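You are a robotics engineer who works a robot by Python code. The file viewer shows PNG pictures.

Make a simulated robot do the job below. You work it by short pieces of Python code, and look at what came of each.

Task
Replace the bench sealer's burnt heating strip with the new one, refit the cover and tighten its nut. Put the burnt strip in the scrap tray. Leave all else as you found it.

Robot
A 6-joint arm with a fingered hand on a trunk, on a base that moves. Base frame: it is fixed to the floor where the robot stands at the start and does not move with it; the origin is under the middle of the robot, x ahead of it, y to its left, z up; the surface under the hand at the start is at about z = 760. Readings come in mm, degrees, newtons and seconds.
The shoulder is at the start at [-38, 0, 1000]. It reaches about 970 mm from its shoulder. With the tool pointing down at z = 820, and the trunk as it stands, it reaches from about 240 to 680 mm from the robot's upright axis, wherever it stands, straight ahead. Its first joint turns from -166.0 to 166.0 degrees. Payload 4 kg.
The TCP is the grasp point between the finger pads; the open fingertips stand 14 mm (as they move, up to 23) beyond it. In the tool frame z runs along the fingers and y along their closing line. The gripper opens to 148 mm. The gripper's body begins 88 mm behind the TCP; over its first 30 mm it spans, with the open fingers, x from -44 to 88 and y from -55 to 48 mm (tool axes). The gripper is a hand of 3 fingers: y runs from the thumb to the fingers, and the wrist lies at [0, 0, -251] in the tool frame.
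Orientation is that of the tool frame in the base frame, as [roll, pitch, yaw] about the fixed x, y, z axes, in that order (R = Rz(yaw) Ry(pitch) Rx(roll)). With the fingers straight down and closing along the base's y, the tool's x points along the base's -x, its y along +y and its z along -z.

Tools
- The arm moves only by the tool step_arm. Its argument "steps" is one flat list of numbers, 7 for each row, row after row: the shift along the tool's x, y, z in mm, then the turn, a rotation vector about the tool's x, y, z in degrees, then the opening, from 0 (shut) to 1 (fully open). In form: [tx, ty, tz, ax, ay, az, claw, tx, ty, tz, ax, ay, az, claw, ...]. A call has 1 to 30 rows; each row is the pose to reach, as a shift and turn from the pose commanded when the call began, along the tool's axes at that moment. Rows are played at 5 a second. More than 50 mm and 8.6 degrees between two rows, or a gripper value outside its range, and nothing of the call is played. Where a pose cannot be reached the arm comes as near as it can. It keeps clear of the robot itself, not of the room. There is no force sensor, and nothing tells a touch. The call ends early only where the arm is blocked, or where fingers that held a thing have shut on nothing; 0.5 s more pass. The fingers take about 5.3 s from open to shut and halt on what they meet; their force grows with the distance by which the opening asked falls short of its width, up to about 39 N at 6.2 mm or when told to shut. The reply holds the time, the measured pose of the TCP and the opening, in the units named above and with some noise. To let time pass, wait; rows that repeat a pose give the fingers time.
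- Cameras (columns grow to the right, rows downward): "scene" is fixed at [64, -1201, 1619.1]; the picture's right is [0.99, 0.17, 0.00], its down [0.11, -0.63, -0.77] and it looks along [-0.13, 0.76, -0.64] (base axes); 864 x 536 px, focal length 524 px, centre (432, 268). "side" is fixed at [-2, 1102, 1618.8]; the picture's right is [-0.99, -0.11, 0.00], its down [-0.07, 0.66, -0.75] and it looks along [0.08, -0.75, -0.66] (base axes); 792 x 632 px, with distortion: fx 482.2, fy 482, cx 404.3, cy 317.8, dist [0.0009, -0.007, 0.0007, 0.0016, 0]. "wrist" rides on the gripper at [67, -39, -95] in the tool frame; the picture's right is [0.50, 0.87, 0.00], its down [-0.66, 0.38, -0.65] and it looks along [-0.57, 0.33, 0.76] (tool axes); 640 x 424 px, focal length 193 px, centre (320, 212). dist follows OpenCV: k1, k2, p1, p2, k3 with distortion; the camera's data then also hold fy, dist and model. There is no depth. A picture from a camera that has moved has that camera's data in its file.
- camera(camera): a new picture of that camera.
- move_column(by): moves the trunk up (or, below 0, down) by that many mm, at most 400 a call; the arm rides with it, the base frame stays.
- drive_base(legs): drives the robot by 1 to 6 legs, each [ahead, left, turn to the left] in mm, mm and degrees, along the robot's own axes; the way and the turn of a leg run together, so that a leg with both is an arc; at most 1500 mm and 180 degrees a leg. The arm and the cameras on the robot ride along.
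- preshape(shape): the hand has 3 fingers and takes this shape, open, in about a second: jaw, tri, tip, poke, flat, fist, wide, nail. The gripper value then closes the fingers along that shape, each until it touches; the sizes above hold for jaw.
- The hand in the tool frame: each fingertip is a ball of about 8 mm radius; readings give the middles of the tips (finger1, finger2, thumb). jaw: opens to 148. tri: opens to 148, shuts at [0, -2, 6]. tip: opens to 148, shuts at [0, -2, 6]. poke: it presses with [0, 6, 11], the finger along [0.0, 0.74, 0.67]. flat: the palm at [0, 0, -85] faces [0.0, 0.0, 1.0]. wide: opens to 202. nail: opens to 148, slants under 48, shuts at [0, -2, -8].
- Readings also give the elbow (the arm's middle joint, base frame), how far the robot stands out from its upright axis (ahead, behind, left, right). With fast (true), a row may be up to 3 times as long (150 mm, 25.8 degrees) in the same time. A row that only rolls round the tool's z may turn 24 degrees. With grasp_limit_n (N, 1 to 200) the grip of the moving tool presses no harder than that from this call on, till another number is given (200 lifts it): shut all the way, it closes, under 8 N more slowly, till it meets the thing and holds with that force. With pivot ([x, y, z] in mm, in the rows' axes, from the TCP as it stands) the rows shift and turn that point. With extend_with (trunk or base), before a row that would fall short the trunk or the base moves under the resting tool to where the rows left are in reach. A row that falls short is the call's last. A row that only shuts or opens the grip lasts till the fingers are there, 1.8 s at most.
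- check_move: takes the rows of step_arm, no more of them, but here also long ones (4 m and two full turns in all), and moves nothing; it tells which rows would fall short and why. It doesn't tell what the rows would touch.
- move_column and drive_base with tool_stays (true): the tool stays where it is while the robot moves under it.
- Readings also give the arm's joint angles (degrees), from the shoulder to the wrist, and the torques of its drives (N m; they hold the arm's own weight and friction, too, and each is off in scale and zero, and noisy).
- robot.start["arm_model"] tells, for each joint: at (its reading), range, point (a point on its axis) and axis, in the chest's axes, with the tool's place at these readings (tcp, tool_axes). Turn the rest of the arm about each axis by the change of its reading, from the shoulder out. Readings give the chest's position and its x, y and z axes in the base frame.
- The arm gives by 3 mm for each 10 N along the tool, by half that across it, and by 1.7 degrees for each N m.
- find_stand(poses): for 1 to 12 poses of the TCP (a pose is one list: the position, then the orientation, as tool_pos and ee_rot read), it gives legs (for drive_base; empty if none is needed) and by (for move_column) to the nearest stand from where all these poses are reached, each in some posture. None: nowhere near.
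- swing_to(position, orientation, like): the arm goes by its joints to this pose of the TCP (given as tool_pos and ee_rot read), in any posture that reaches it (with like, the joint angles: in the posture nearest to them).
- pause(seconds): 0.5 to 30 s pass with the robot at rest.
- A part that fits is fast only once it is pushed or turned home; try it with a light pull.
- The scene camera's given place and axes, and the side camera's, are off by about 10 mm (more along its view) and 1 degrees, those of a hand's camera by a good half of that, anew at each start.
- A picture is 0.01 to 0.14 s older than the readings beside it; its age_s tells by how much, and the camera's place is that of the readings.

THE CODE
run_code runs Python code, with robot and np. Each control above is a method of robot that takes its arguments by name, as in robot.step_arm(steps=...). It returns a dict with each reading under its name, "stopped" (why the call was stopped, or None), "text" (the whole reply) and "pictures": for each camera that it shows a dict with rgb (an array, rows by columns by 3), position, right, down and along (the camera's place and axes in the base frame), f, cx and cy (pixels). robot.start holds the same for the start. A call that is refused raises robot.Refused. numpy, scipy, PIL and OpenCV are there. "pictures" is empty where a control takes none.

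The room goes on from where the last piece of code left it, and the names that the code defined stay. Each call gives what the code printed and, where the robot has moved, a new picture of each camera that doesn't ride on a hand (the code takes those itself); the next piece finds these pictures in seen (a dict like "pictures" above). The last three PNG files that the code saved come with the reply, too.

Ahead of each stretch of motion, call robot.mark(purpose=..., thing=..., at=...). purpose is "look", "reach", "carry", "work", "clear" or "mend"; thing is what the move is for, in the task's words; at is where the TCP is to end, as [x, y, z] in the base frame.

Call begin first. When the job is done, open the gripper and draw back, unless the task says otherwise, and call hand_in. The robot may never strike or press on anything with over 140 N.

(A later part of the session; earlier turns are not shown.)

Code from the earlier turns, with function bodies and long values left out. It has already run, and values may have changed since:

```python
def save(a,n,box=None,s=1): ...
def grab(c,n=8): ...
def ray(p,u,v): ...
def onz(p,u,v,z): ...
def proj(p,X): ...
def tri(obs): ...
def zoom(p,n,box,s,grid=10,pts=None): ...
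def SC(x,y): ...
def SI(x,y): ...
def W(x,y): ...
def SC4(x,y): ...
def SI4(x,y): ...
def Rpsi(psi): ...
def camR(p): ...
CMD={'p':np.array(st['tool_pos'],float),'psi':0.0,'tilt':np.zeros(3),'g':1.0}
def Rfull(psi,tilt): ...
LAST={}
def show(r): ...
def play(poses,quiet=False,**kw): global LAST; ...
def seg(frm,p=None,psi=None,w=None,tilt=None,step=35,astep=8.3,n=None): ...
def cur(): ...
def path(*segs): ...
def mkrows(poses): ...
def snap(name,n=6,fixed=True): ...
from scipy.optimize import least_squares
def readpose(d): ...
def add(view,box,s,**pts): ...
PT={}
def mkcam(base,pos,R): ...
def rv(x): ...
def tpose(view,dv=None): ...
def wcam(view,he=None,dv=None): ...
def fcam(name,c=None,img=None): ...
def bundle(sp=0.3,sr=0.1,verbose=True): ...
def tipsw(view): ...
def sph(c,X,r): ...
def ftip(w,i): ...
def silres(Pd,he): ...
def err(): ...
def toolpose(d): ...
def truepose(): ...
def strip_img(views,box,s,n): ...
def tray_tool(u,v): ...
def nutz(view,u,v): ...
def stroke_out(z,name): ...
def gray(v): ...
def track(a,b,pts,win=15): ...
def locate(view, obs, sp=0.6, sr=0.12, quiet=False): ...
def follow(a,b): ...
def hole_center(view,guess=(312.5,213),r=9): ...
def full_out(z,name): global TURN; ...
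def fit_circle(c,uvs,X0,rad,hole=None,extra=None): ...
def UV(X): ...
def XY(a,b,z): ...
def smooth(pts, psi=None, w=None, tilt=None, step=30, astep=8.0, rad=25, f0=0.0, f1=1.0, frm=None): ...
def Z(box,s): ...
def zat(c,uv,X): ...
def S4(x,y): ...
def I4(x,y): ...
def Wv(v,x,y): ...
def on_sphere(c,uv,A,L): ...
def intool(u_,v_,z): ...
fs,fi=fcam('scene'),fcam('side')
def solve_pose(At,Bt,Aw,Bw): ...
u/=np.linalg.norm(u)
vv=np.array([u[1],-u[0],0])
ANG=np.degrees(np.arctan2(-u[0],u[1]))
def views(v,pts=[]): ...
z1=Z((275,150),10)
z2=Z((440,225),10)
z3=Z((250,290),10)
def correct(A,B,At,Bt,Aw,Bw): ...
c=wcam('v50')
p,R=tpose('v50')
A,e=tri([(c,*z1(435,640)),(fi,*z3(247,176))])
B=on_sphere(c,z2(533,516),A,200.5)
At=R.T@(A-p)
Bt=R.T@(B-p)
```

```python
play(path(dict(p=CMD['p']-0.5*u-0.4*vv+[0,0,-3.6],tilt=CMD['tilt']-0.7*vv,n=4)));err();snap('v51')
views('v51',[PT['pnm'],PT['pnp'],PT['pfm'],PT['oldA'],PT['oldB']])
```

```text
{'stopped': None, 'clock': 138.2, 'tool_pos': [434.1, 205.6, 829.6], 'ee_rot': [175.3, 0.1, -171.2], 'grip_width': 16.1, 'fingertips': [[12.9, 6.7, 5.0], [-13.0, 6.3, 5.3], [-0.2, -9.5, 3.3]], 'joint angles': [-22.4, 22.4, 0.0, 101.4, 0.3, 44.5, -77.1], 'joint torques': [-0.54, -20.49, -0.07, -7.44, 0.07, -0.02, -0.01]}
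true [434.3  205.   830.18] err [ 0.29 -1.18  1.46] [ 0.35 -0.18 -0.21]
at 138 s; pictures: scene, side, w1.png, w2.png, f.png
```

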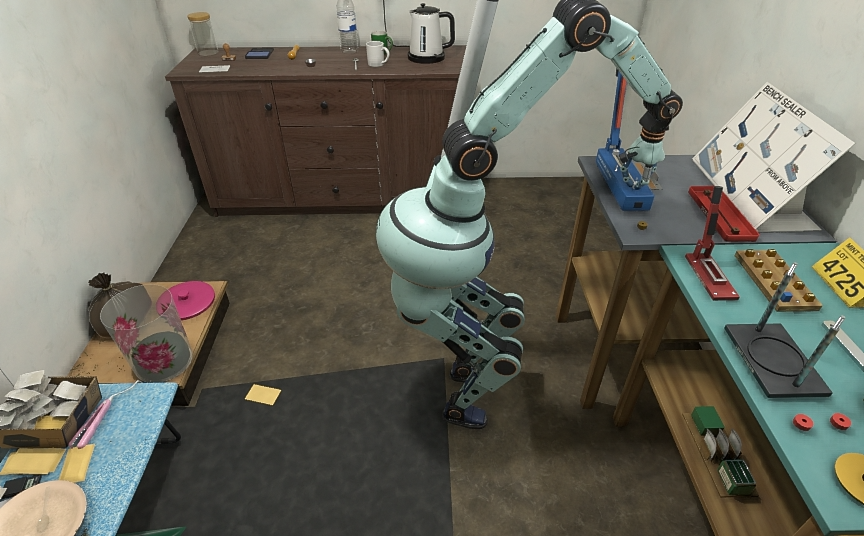

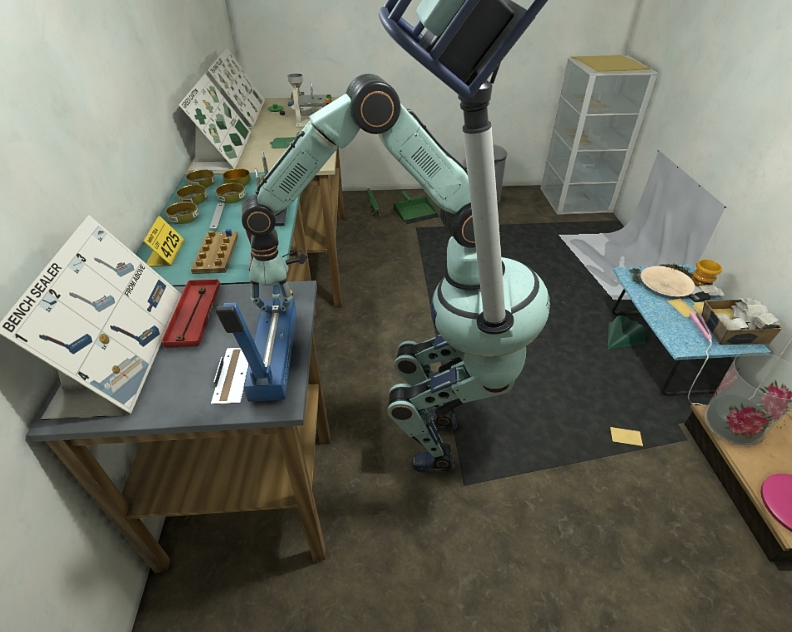

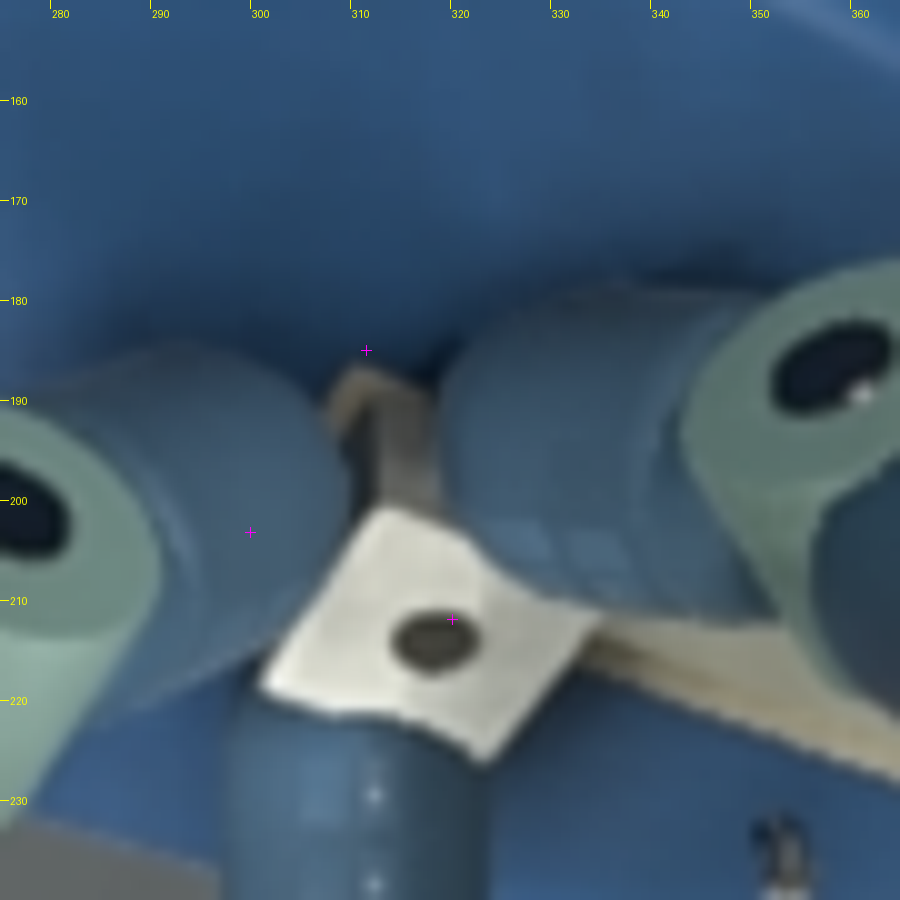

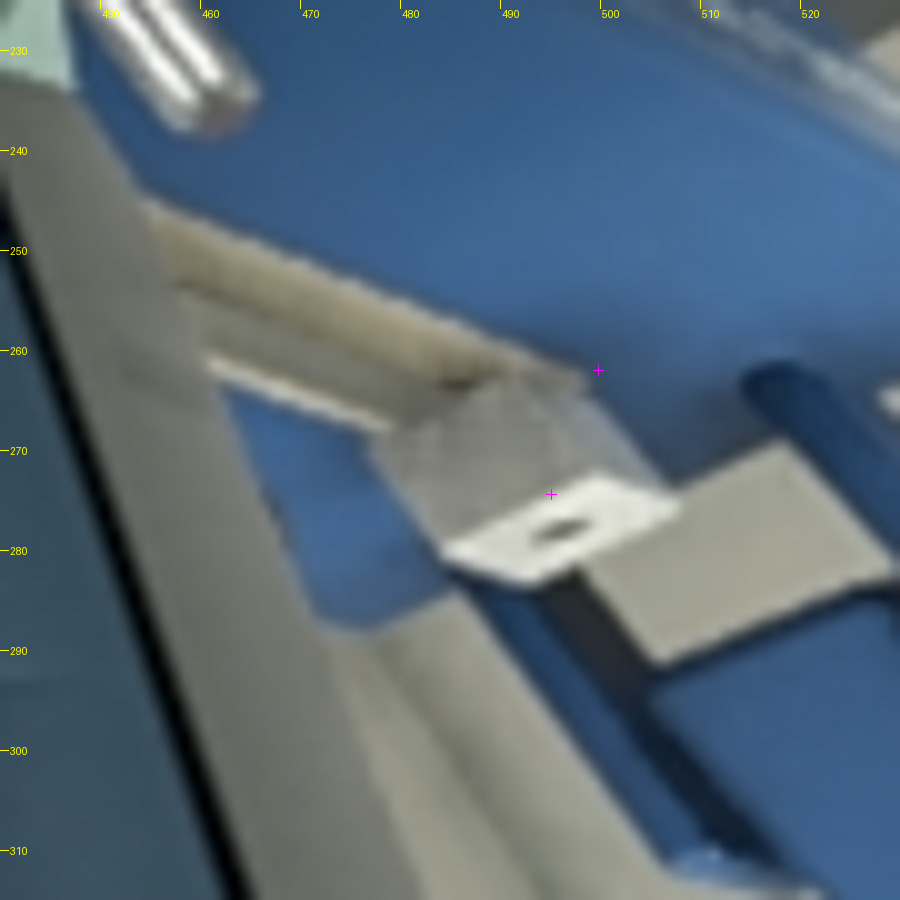

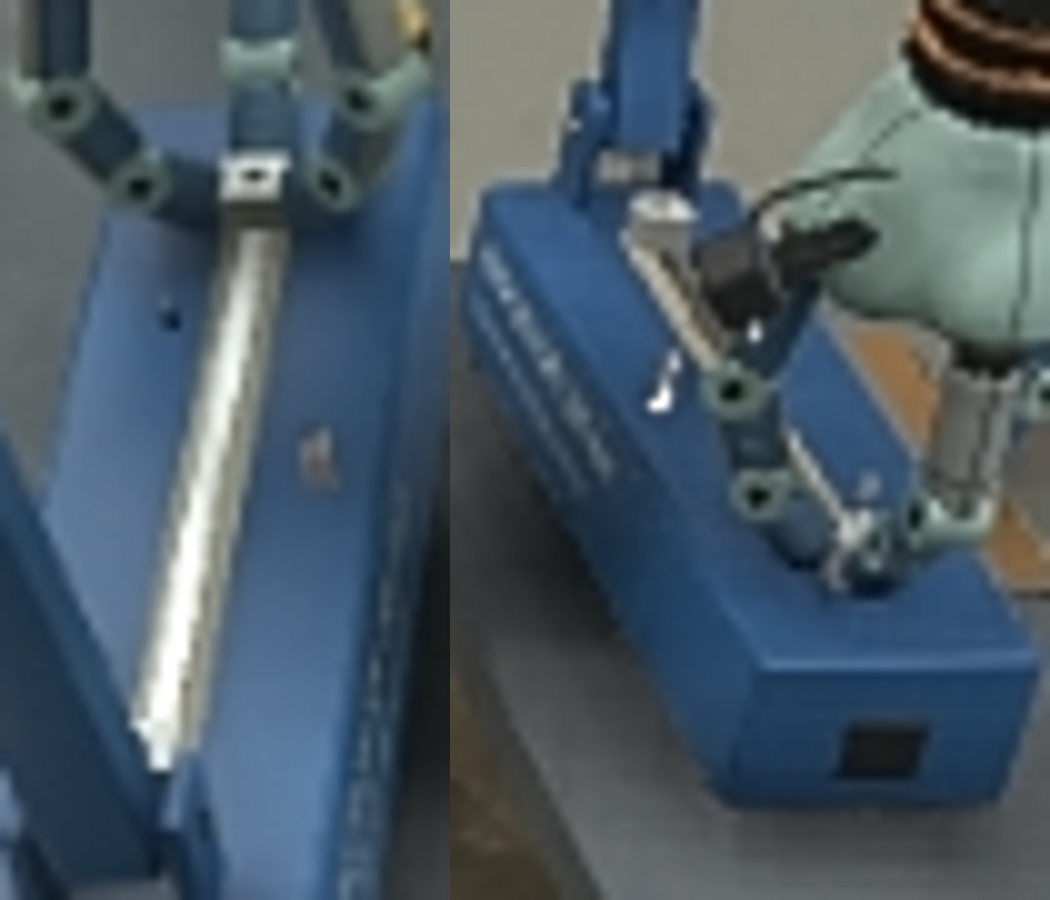

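```python
robot.mark(purpose='clear',thing='new strip',at=XY(-102,0,850).tolist())
play(path(dict(w=30,n=1),dict(p=XY(-102,0,850),tilt=[0,0,0],n=4)));err();snap('v52')
views('v52',[PT['pnm'],PT['pnp'],PT['pfm'],PT['oldA'],PT['oldB']])
```

```text
{'stopped': None, 'clock': 140.2, 'tool_pos': [433.4, 208.2, 849.6], 'ee_rot': [179.9, -0.3, -171.0], 'grip_width': 30.2, 'fingertips': [[20.1, 11.6, 6.0], [-21.6, 11.7, 6.3], [-0.1, -23.1, 6.1]], 'joint angles': [-25.1, 21.5, 0.0, 99.2, -6.1, 49.3, -70.3], 'joint torques': [-1.01, -21.77, -0.02, -8.19, -0.03, -0.26, -0.01]}
true [433.1  207.54 848.81] err [-0.56 -1.54 -1.19] [0.09 0.29 0.  ]
at 140 s; pictures: scene, side, w1.png, w2.png, f.png
```

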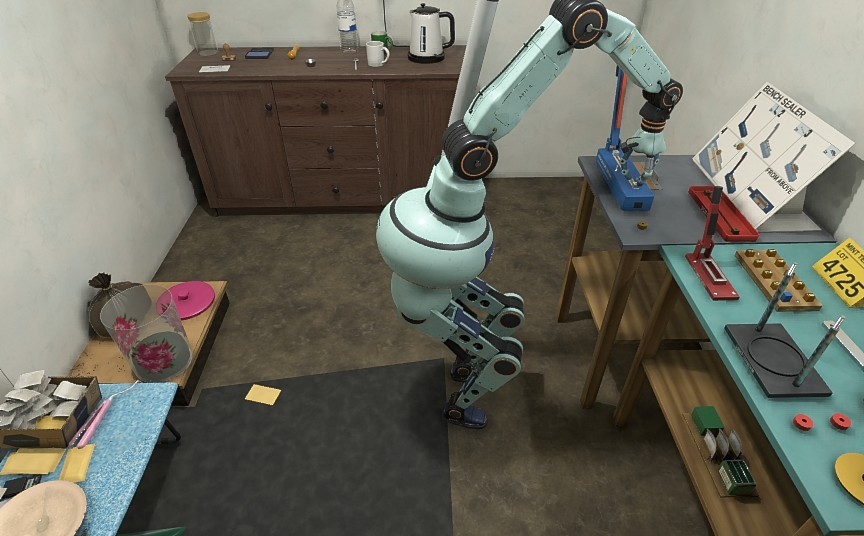

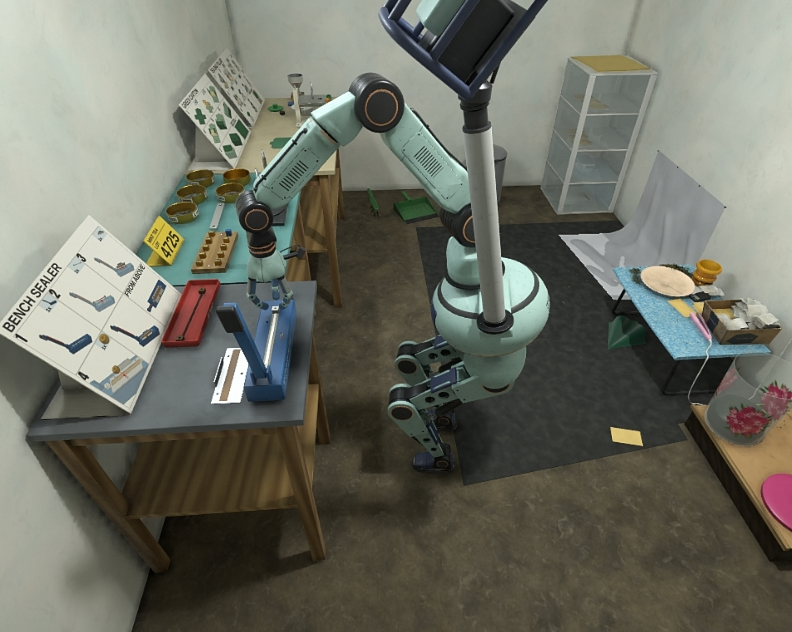

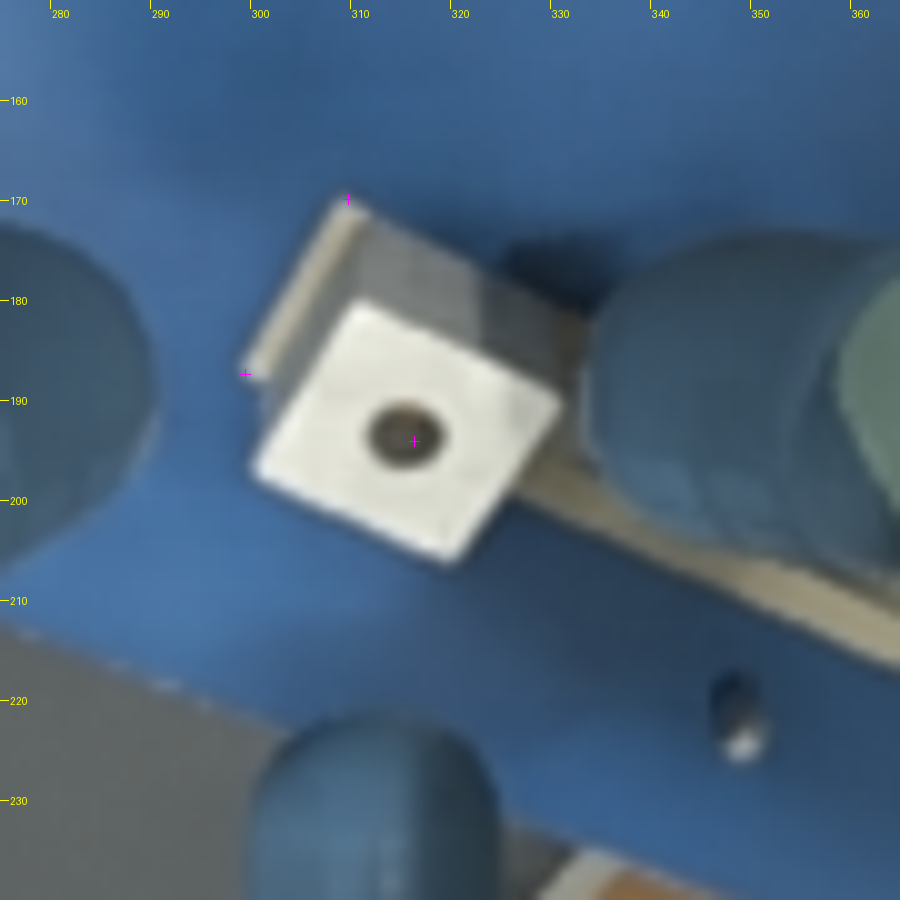

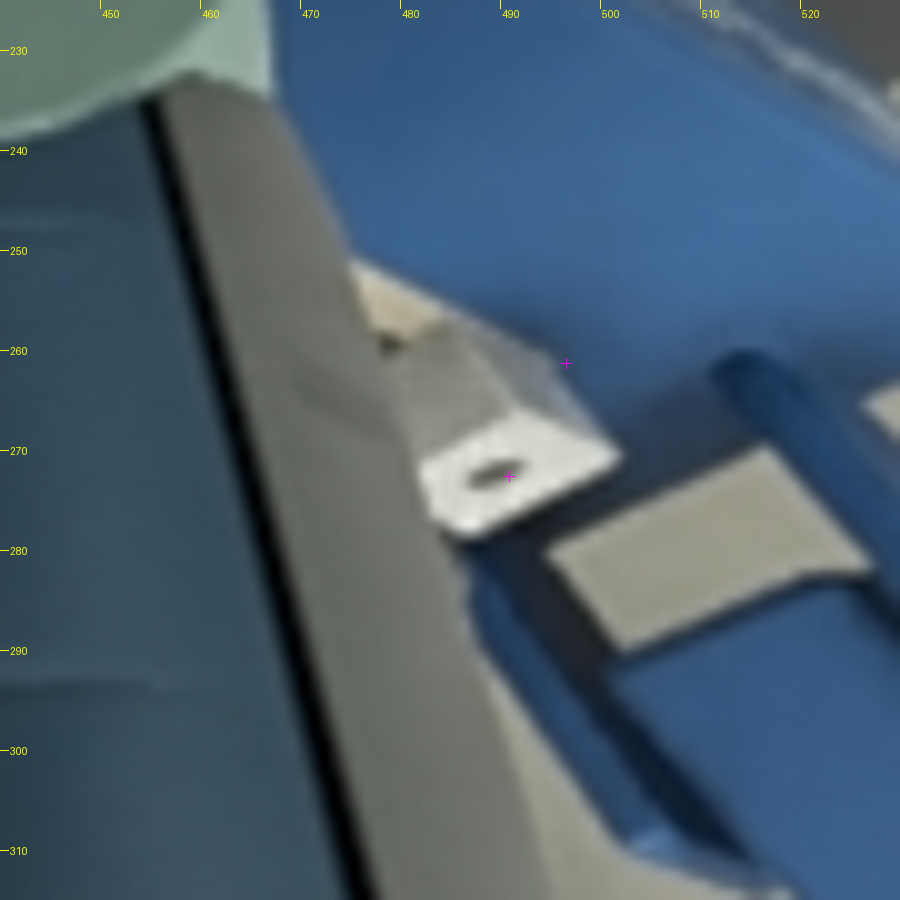

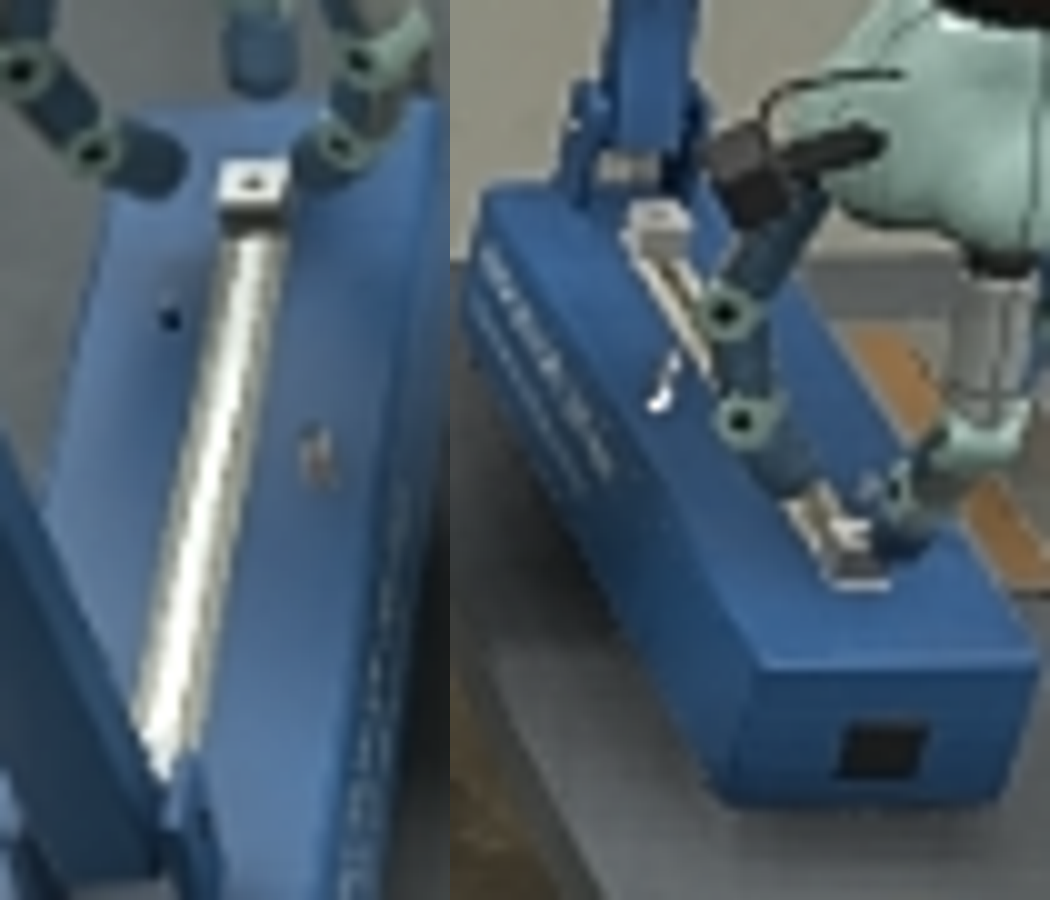

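```python
locate('v52',[('pnm',*z1(345,195)),('pnp',*z1(239,367)),('hAt',*z1(744,745))]);c=wcam('v52')
A,e=tri([(c,*z1(406,436)),(fi,*z3(253,183))]);B=on_sphere(c,z2(496,475),A,200.5);print(UV(A),UV(B))
c=wcam('v33')
hb,hs,ha=[UV(onz(c,x/2,y/2,763.4)) for x,y in [(991,127),(811.6,202),(786.5,342)]];print(hb,hs,ha)
cu=(hb[0]+ha[0]+hs[0])/3;cv_=(hb[1]+ha[1])/2-17.1
GC=XY(cu,cv_+26.8,779.0);print(UV(GC))
robot.mark(purpose='reach',thing='cover',at=GC.tolist())
ps=smooth([XY(-90,3,872),XY(55,50,872)],psi=ANG-90,w=28,rad=30)
play(ps);snap('v53')
play(smooth([XY(cu,cv_+26.8,860),XY(cu,cv_+26.8,802)],rad=40));err();snap('v54')
c=wcam('v53')
zoom(c,'w1.png',(180,0,440,300),4,10,[proj(c,PT[k]) for k in ['oldA','oldB','pfm','hAt']])
c=wcam('v54')
zoom(c,'w2.png',(180,0,440,290),4,10)
```

```text
v52 dv [ 0.08  0.45  0.19  0.01 -0.    0.  ] tcp [433.18 207.99 849.  ] res {'pnm': [-0.1, -0.1], 'pnp': [0.2, 0.2], 'hAt': [-0.2, 0.2]}
[-100.47    0.19  827.45] [100.03   0.83 827.29]
[118.99 113.59 763.4 ] [ 59.86  69.36 763.4 ] [ -0.4  112.45 763.4 ]
[ 59.48 122.72 779.  ]
{'stopped': None, 'clock': 143.0, 'tool_pos': [453.5, 372.6, 871.6], 'ee_rot': [-179.8, 0.1, 100.9], 'grip_width': 28.7, 'fingertips': [[18.9, 11.4, 6.2], [-19.6, 11.0, 5.9], [-0.2, -22.1, 6.5]], 'joint angles': [-39.2, 35.7, 0.0, 71.6, -7.9, 64.3, 31.4], 'joint torques': [-1.63, -27.22, -0.51, -9.37, 0.05, -0.22, -0.07]}
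{'stopped': None, 'clock': 144.5, 'tool_pos': [522.0, 390.4, 800.8], 'ee_rot': [-179.8, 0.1, 101.1], 'grip_width': 28.7, 'fingertips': [[18.9, 11.4, 6.2], [-19.6, 11.0, 5.9], [-0.2, -22.1, 6.5]], 'joint angles': [-35.9, 52.7, 0.0, 49.5, -7.1, 69.0, 27.0], 'joint torques': [-1.74, -31.48, -0.48, -9.75, 0.0, -0.21, -0.02]}
true [522.04 391.08 800.96] err [-1.71  0.28 -1.04] [-0.11  0.18  0.13]
at 145 s; pictures: scene, side, w1.png, w2.png
```

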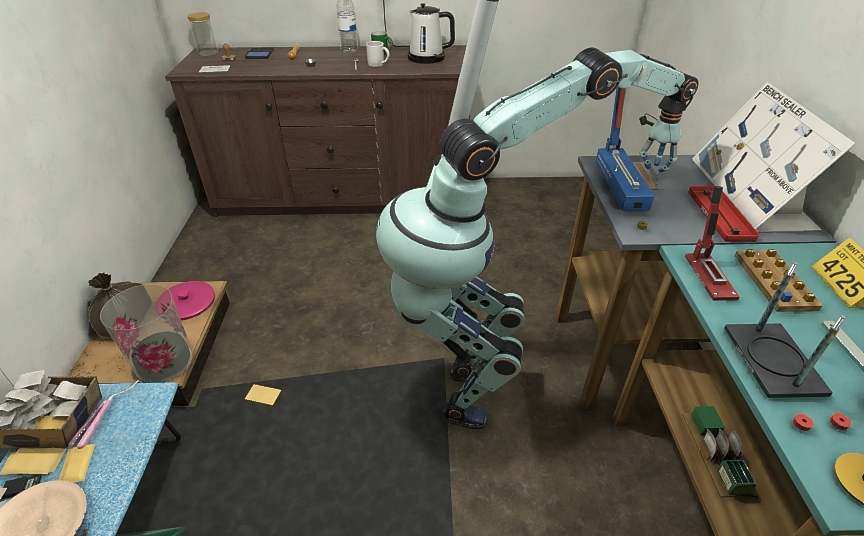

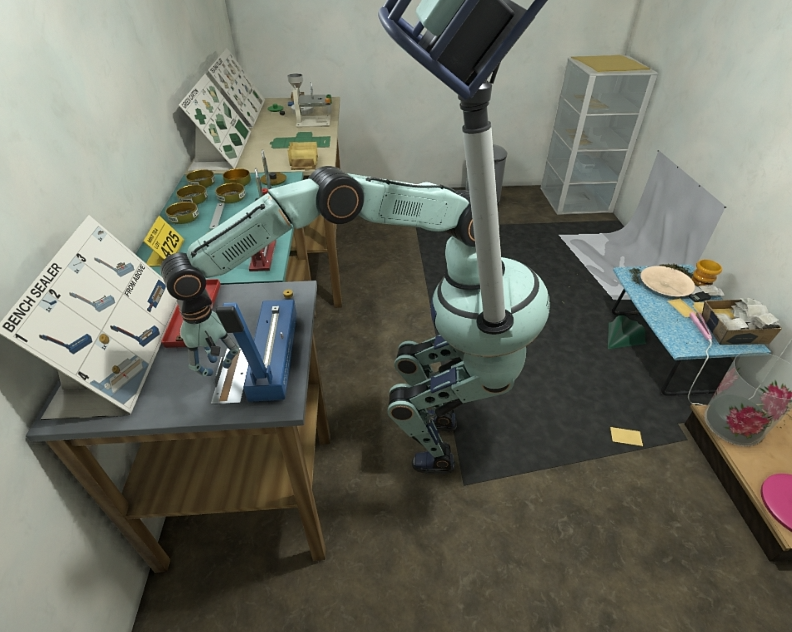

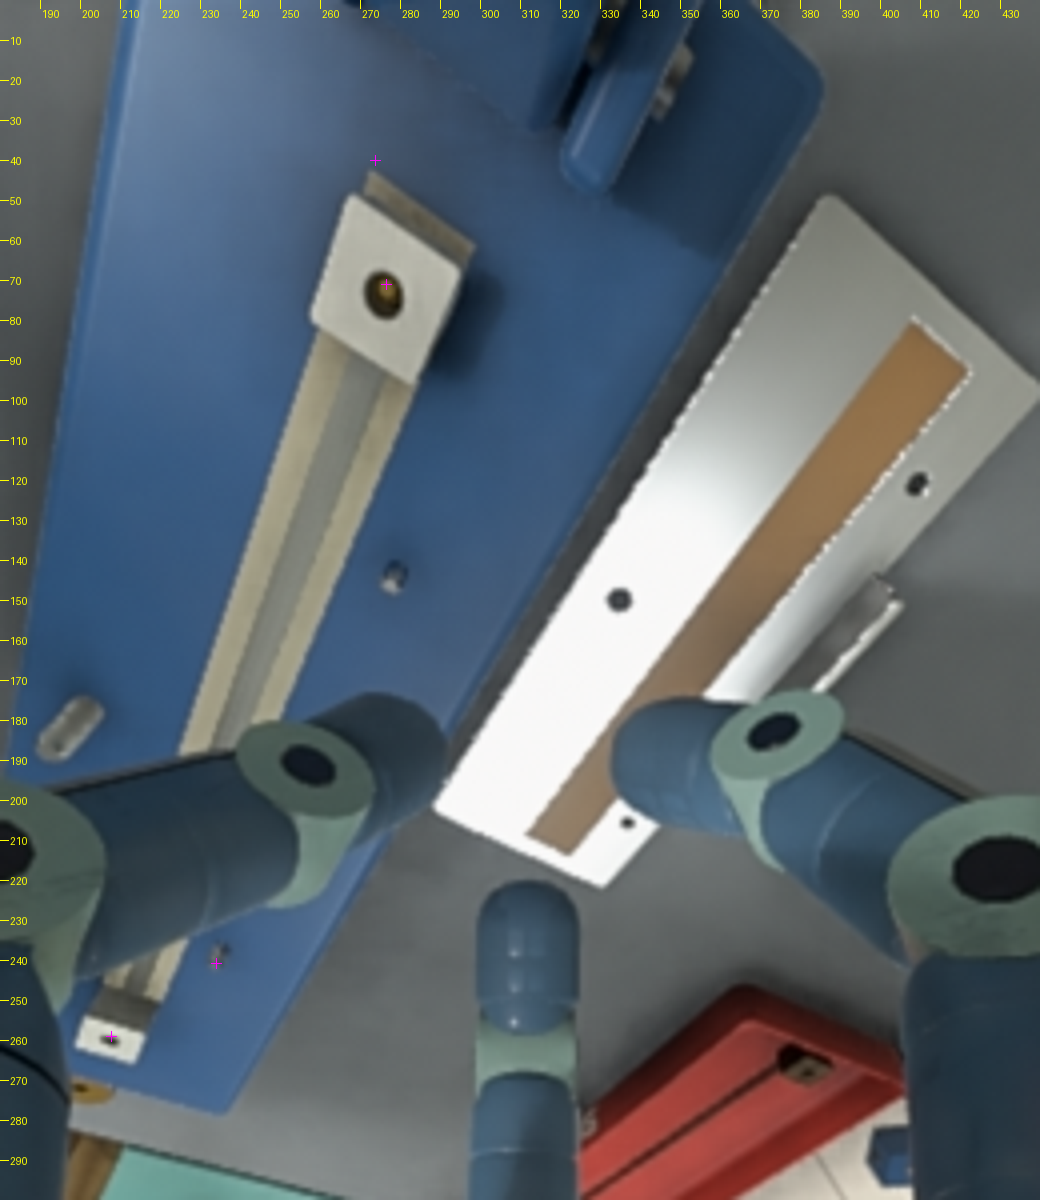

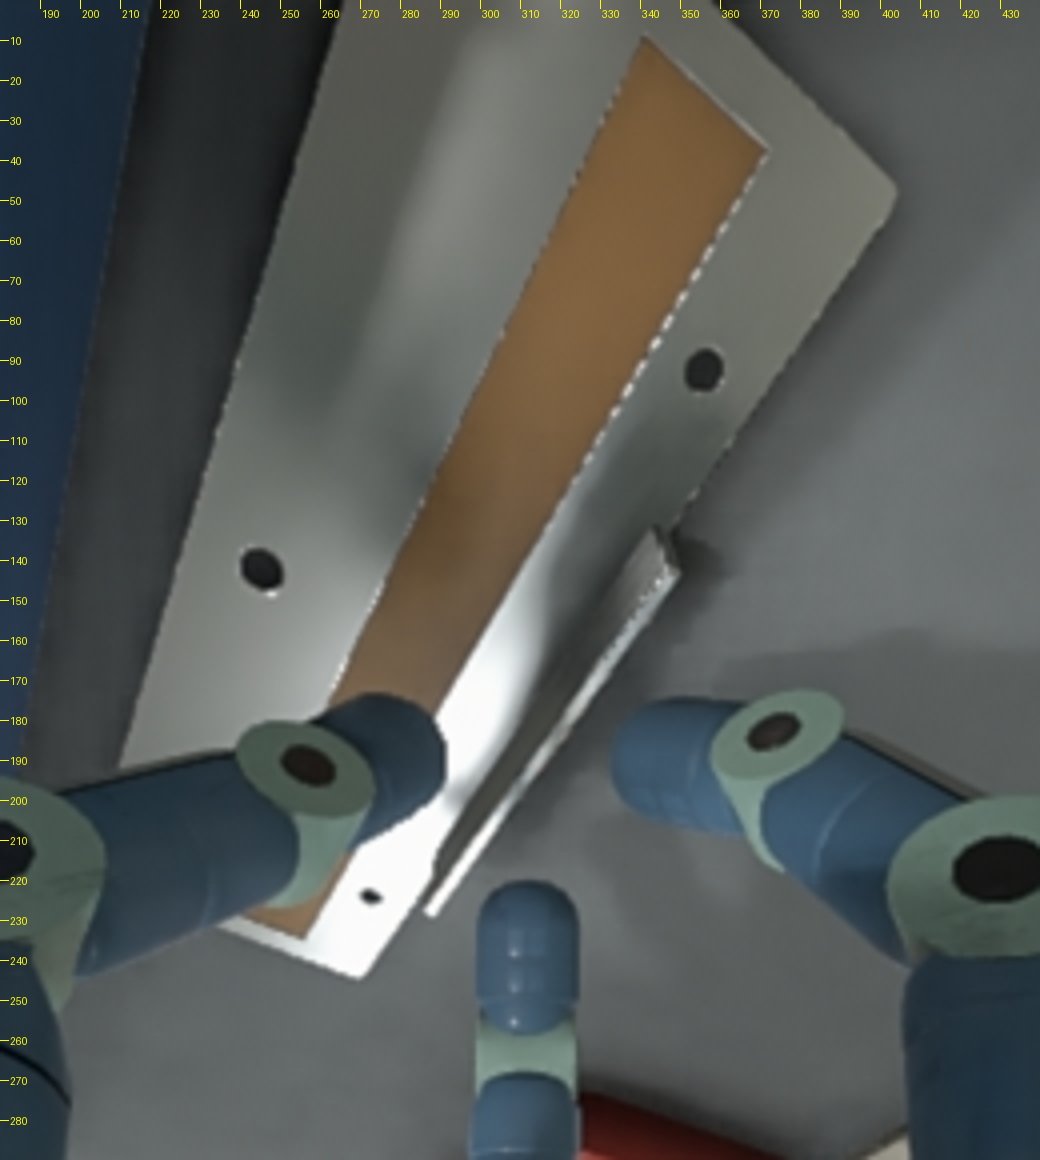

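```python
c=wcam('v54');zc=Z((180,0),4)
hb,hs,ha=[UV(onz(c,*zc(x,y),763.4)) for x,y in [(704,370),(262,569),(371,896)]];print(hb,hs,ha)
cu=(hb[0]+ha[0]+hs[0])/3;cv_=(hb[1]+ha[1])/2-17.1;dpsi=-np.degrees((hb[1]-ha[1])/120.3);print(cu,cv_,dpsi)
GC=XY(cu,cv_+26.8,779.2)+[0.5,0.6,0.4]
play(path(dict(p=GC,psi=ANG-90+dpsi,step=8),dict(w=0,n=1),dict(n=1)),grasp_limit_n=24);err();snap('v55',fixed=False)
assert LAST['grip_width']>1.5
robot.mark(purpose='carry',thing='cover',at=XY(0,27,836).tolist())
ps=path(dict(p=CMD['p']+[0,0,10],step=5))
ps+=smooth([XY(cu,cv_+26.8,866),XY(0,27,872),XY(0,27,862)],psi=ANG-90,tilt=3*u,rad=35,frm=ps[-1],step=25)
play(ps);err();snap('v56')
zoom(wcam('v55'),'w1.png',(180,0,440,290),4,10)
c=wcam('v56')
zoom(c,'w2.png',(160,0,460,300),4,10,[proj(c,PT[k]) for k in ['oldA','bnp','nutT']])
```

```text
[119.85 113.73 763.4 ] [ 60.65  69.4  763.4 ] [  0.43 112.58 763.4 ]
60.309483395238566 96.05215728791637 -0.5492982302037857
{'stopped': None, 'clock': 147.3, 'tool_pos': [521.9, 391.2, 780.3], 'ee_rot': [-179.8, 0.1, 100.5], 'grip_width': 1.8, 'fingertips': [[4.7, 4.2, 5.3], [-5.6, 4.1, 5.3], [0.5, -8.1, 4.8]], 'joint angles': [-35.8, 54.2, 0.0, 50.2, -7.2, 66.7, 27.6], 'joint torques': [-1.91, -31.68, -0.25, -9.91, -0.03, -0.2, -0.07]}
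true [521.99 391.87 779.99] err [-2.22 -0.38  0.39] [-0.1   0.2   0.16]
{'stopped': None, 'clock': 150.1, 'tool_pos': [437.4, 314.6, 862.9], 'ee_rot': [-177.2, 0.0, 101.1], 'grip_width': 1.8, 'fingertips': [[4.7, 4.2, 5.3], [-5.6, 4.1, 5.3], [0.1, -8.8, 6.2]], 'joint angles': [-34.8, 30.3, 0.0, 82.3, -6.0, 60.8, 26.5], 'joint torques': [-1.68, -25.53, -0.66, -9.78, 0.2, 0.04, -0.08]}
true [438.14 315.   862.68] err [-2.81  0.66  0.68] [ 0.09 -0.16  0.19]
at 150 s; pictures: scene, side, w1.png, w2.png
```

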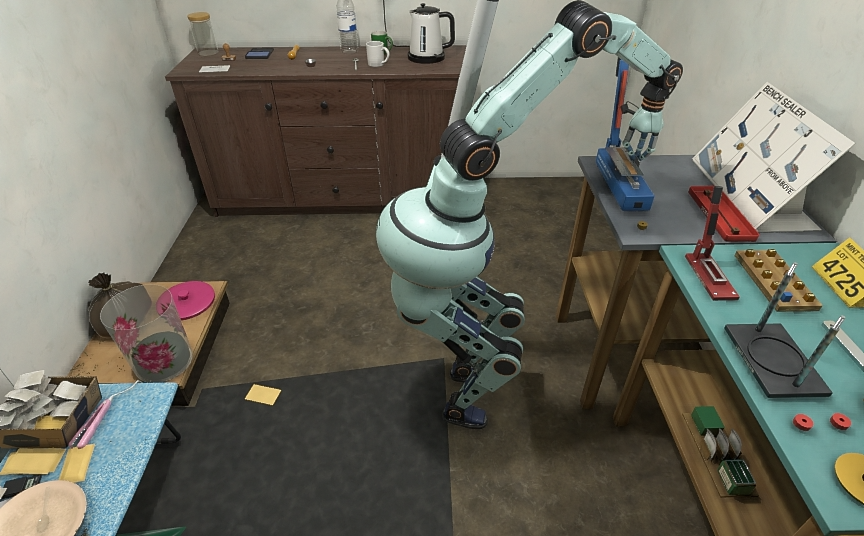

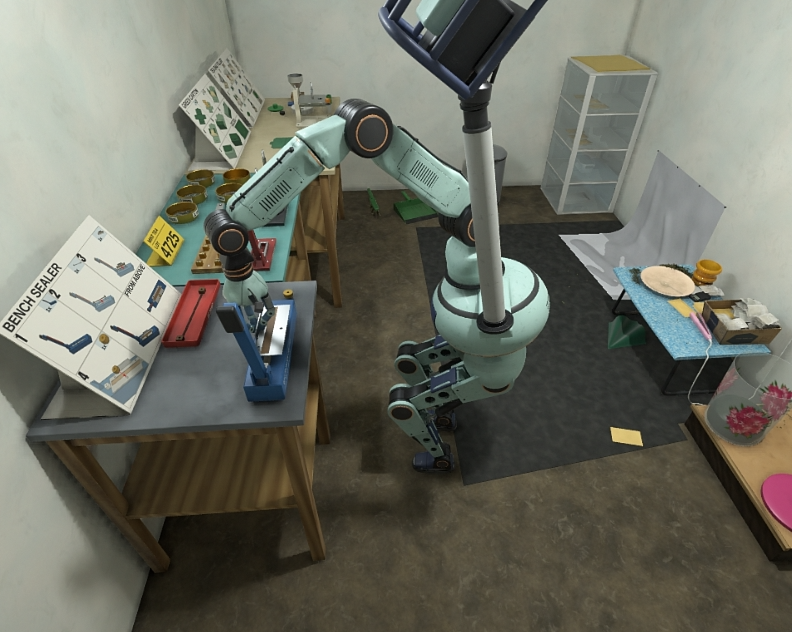

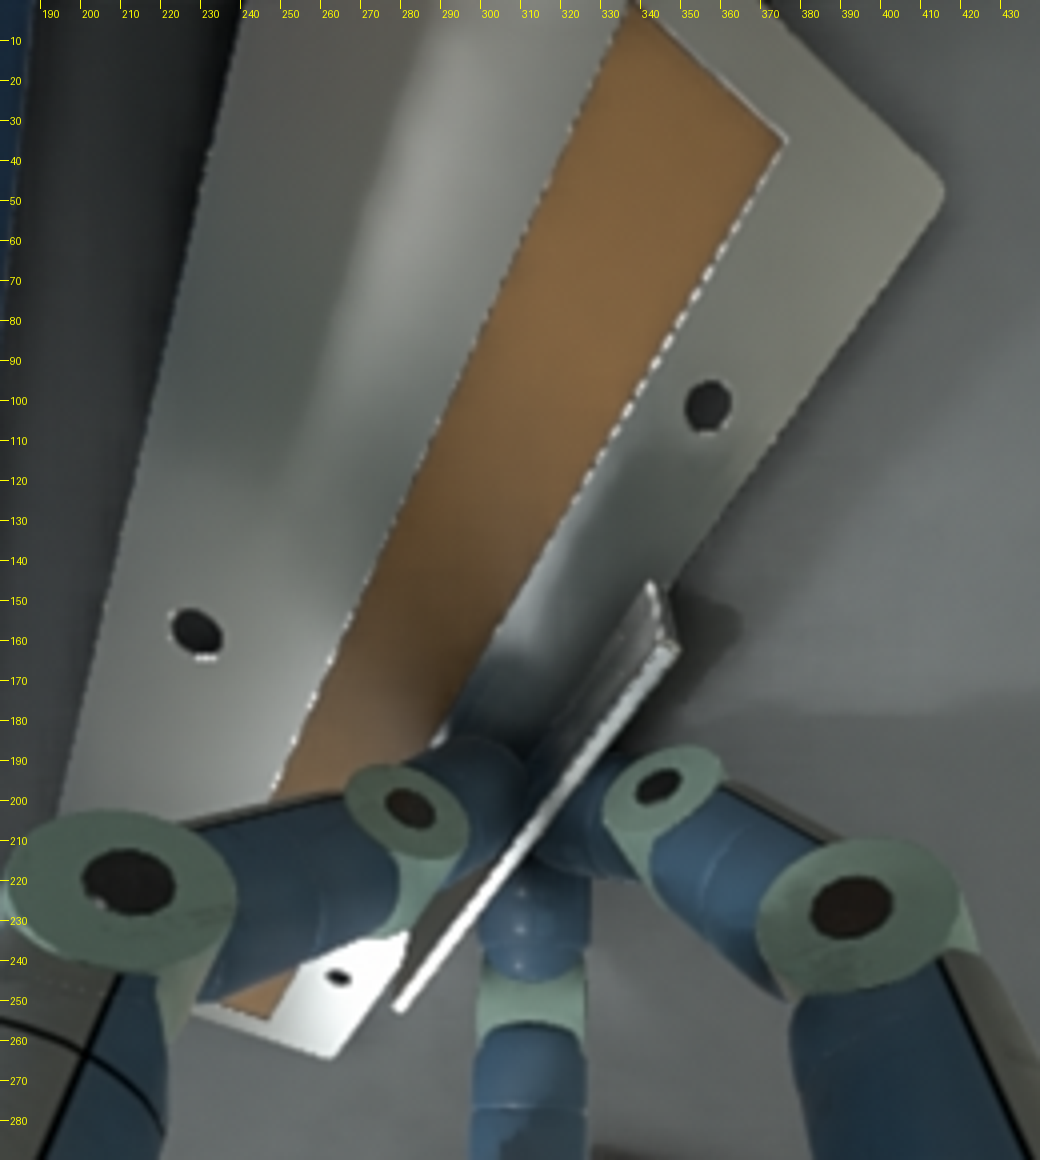

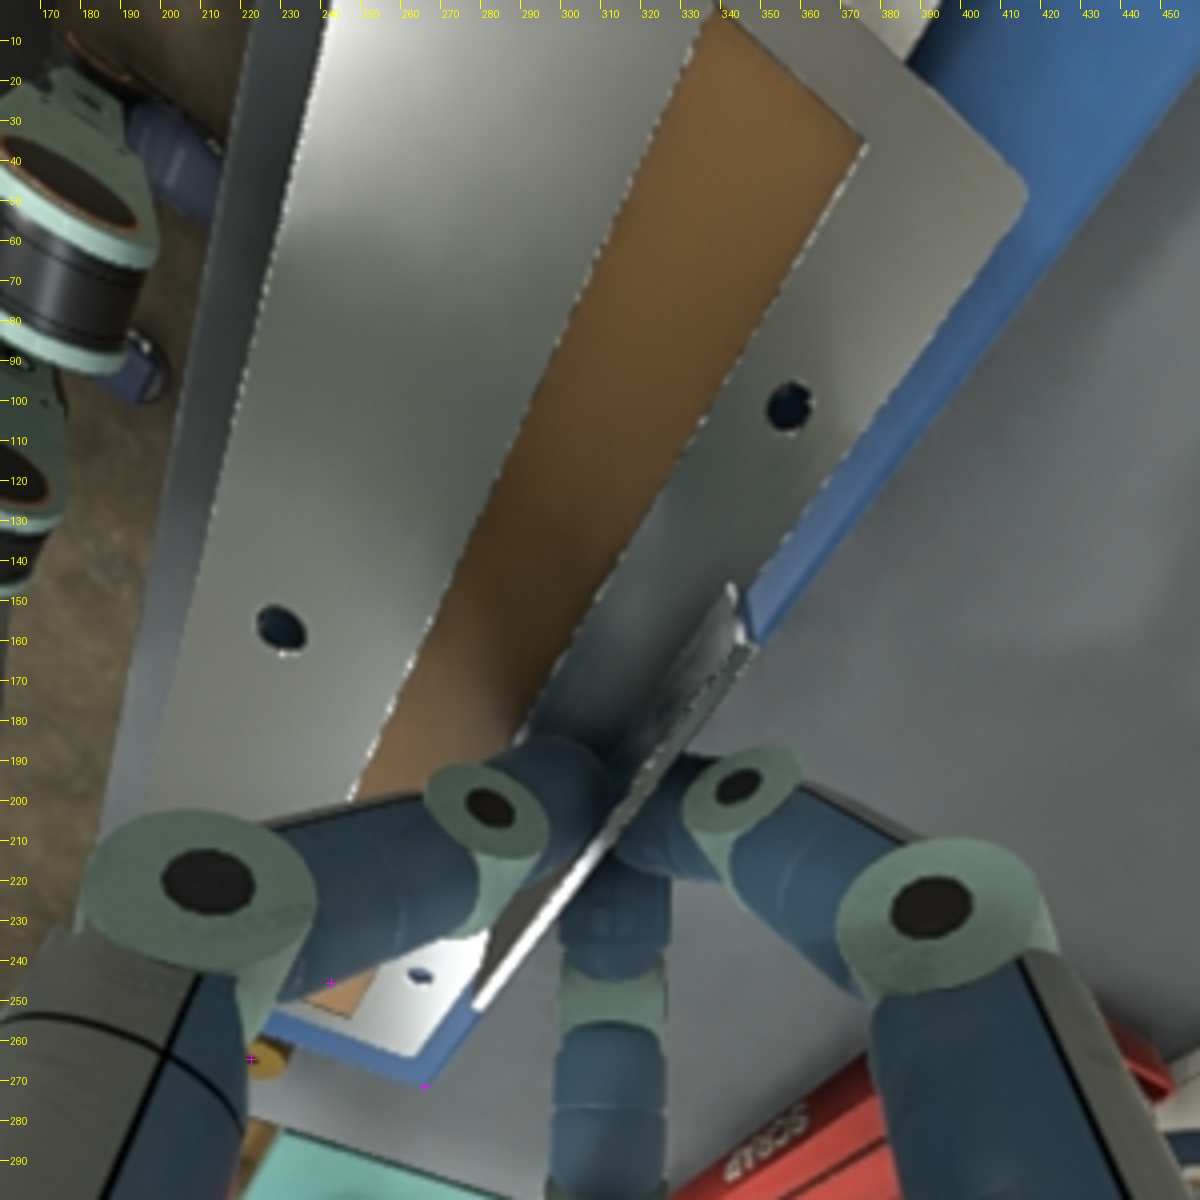

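```python
PT['hS']=np.array([*PT['nut'][:2],819.3])
CC=XY(0,0,819.3)
def cover_pose(view,obs):
    c=wcam(view);X=np.array([PT[o[0]] for o in obs])-CC;uv=np.array([o[1:] for o in obs]);sg=np.array([0.4 if o[0][0]=='h' else 0.8 for o in obs])
    f=lambda x:((proj(c,X@rv(x[3:]).T+CC+x[:3])-uv)/sg[:,None]).ravel()
    s=least_squares(f,[0,0,20,0,0,0]);x=s.x
    print('cover shift u,v,z',np.array([x[:3]@u,x[:3]@vv,x[2]]),'rot about u,v,z',np.array([x[3:]@u,x[3:]@vv,x[5]]),'res',np.abs(s.fun).max().round(1))
    print({k:(UV(rv(x[3:])@(PT[k]-CC)+CC+x[:3])-UV(PT[k])).round(2).tolist() for k in('hS','hA','hB')})
    return x
def cover_cmd(view,x,dz,extra=np.zeros(3)):
    p,R=tpose(view);Rd=rv(-x[3:])
    p1=Rd@(p-CC-x[:3])+CC+[0,0,dz]+extra
    print('delta',p1-p,-x[3:])
    return dict(p=CMD['p']+p1-p,psi=CMD['psi']-x[5],tilt=CMD['tilt']-np.array([x[3],x[4],0]))
zd=Z((160,0),4)
locate('v56',[('nutT',*zd(253,1060)),('bnp',*zd(427,1085))])
ob=[('hB',*zd(789,406)),('hS',*zd(282,628)),('hA',*zd(420,976)),('tfp',*zd(868,143)),('tfm',*zd(714,3)),('tnp',*zd(349,1019)),('cnp',*zd(412,1058)),('cfp',*zd(1034,190)),('tabn',*zd(478,1009))]
x=cover_pose('v56',ob)
print('check on table:');_=cover_pose('v55',[('hB',*zc(708,406)),('hS',*zc(197,632)),('hA',*zc(338,977)),('tfp',*zc(788,141)),('tnp',*zc(267,1020)),('cnp',*zc(331,1060)),('cfp',*zc(951,187)),('tabn',*zc(397,1011))])
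d=cover_cmd('v56',x,18.5);print(d,UV(d['p']))
```

```text
v56 dv [-0.18 -0.04  0.    0.    0.01 -0.03] tcp [437.96 314.97 862.68] res {'nutT': [-0.1, -0.1], 'bnp': [-0.1, 0.3]}
cover shift u,v,z [-0.36 -3.16 28.69] rot about u,v,z [ 0.51  0.18 -0.36] res 1.4
{'hS': [-0.19, -3.16, 28.93], 'hA': [-0.46, -3.53, 28.35], 'hB': [-0.47, -2.78, 28.72]}
check on table:
cover shift u,v,z [ 59.47  94.29 -54.45] rot about u,v,z [-1.11  0.12 -0.84] res 1.3
{'hS': [59.87, 94.29, -54.97], 'hA': [59.22, 93.4, -54.24], 'hB': [59.21, 95.16, -53.99]}
delta [ 2.85  1.13 -9.95] [-0.08 -0.53  0.36]
{'p': array([443.8 , 315.48, 852.05]), 'psi': np.float64(-78.77729593961995), 'tilt': array([-0.65,  2.41,  0.  ])} [  0.57  30.02 852.05]
at 150 s; pictures: none, as the robot has not moved
```

```python
d['p']=d['p']-1.0*vv+0.3*u
play(path(dict(**d,n=4)));err();snap('v57')
c=wcam('v57')
PT['stud']=np.array([*PT['nut'][:2],832.9])
zoom(c,'w2.png',(160,0,460,300),4,10,[proj(c,PT[k]) for k in ['oldA','bnp','nutT','stud']])
zoom(c,'w1.png',(205,135,255,185),14,10,[proj(c,PT[k]) for k in ['stud']])
```

```text
{'stopped': None, 'clock': 151.2, 'tool_pos': [440.3, 315.7, 852.4], 'ee_rot': [-177.6, -0.1, 101.5], 'grip_width': 1.8, 'fingertips': [[4.7, 4.2, 5.3], [-5.6, 4.1, 5.3], [0.1, -8.8, 6.2]], 'joint angles': [-34.7, 31.3, 0.0, 82.5, -6.3, 59.2, 26.2], 'joint torques': [-2.1, -26.06, -0.09, -9.42, 0.04, -0.03, -0.05]}
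true [440.53 316.68 852.31] err [-2.24  1.1   0.27] [ 0.34 -0.04  0.23]
at 151 s; pictures: scene, side, w2.png, w1.png
```

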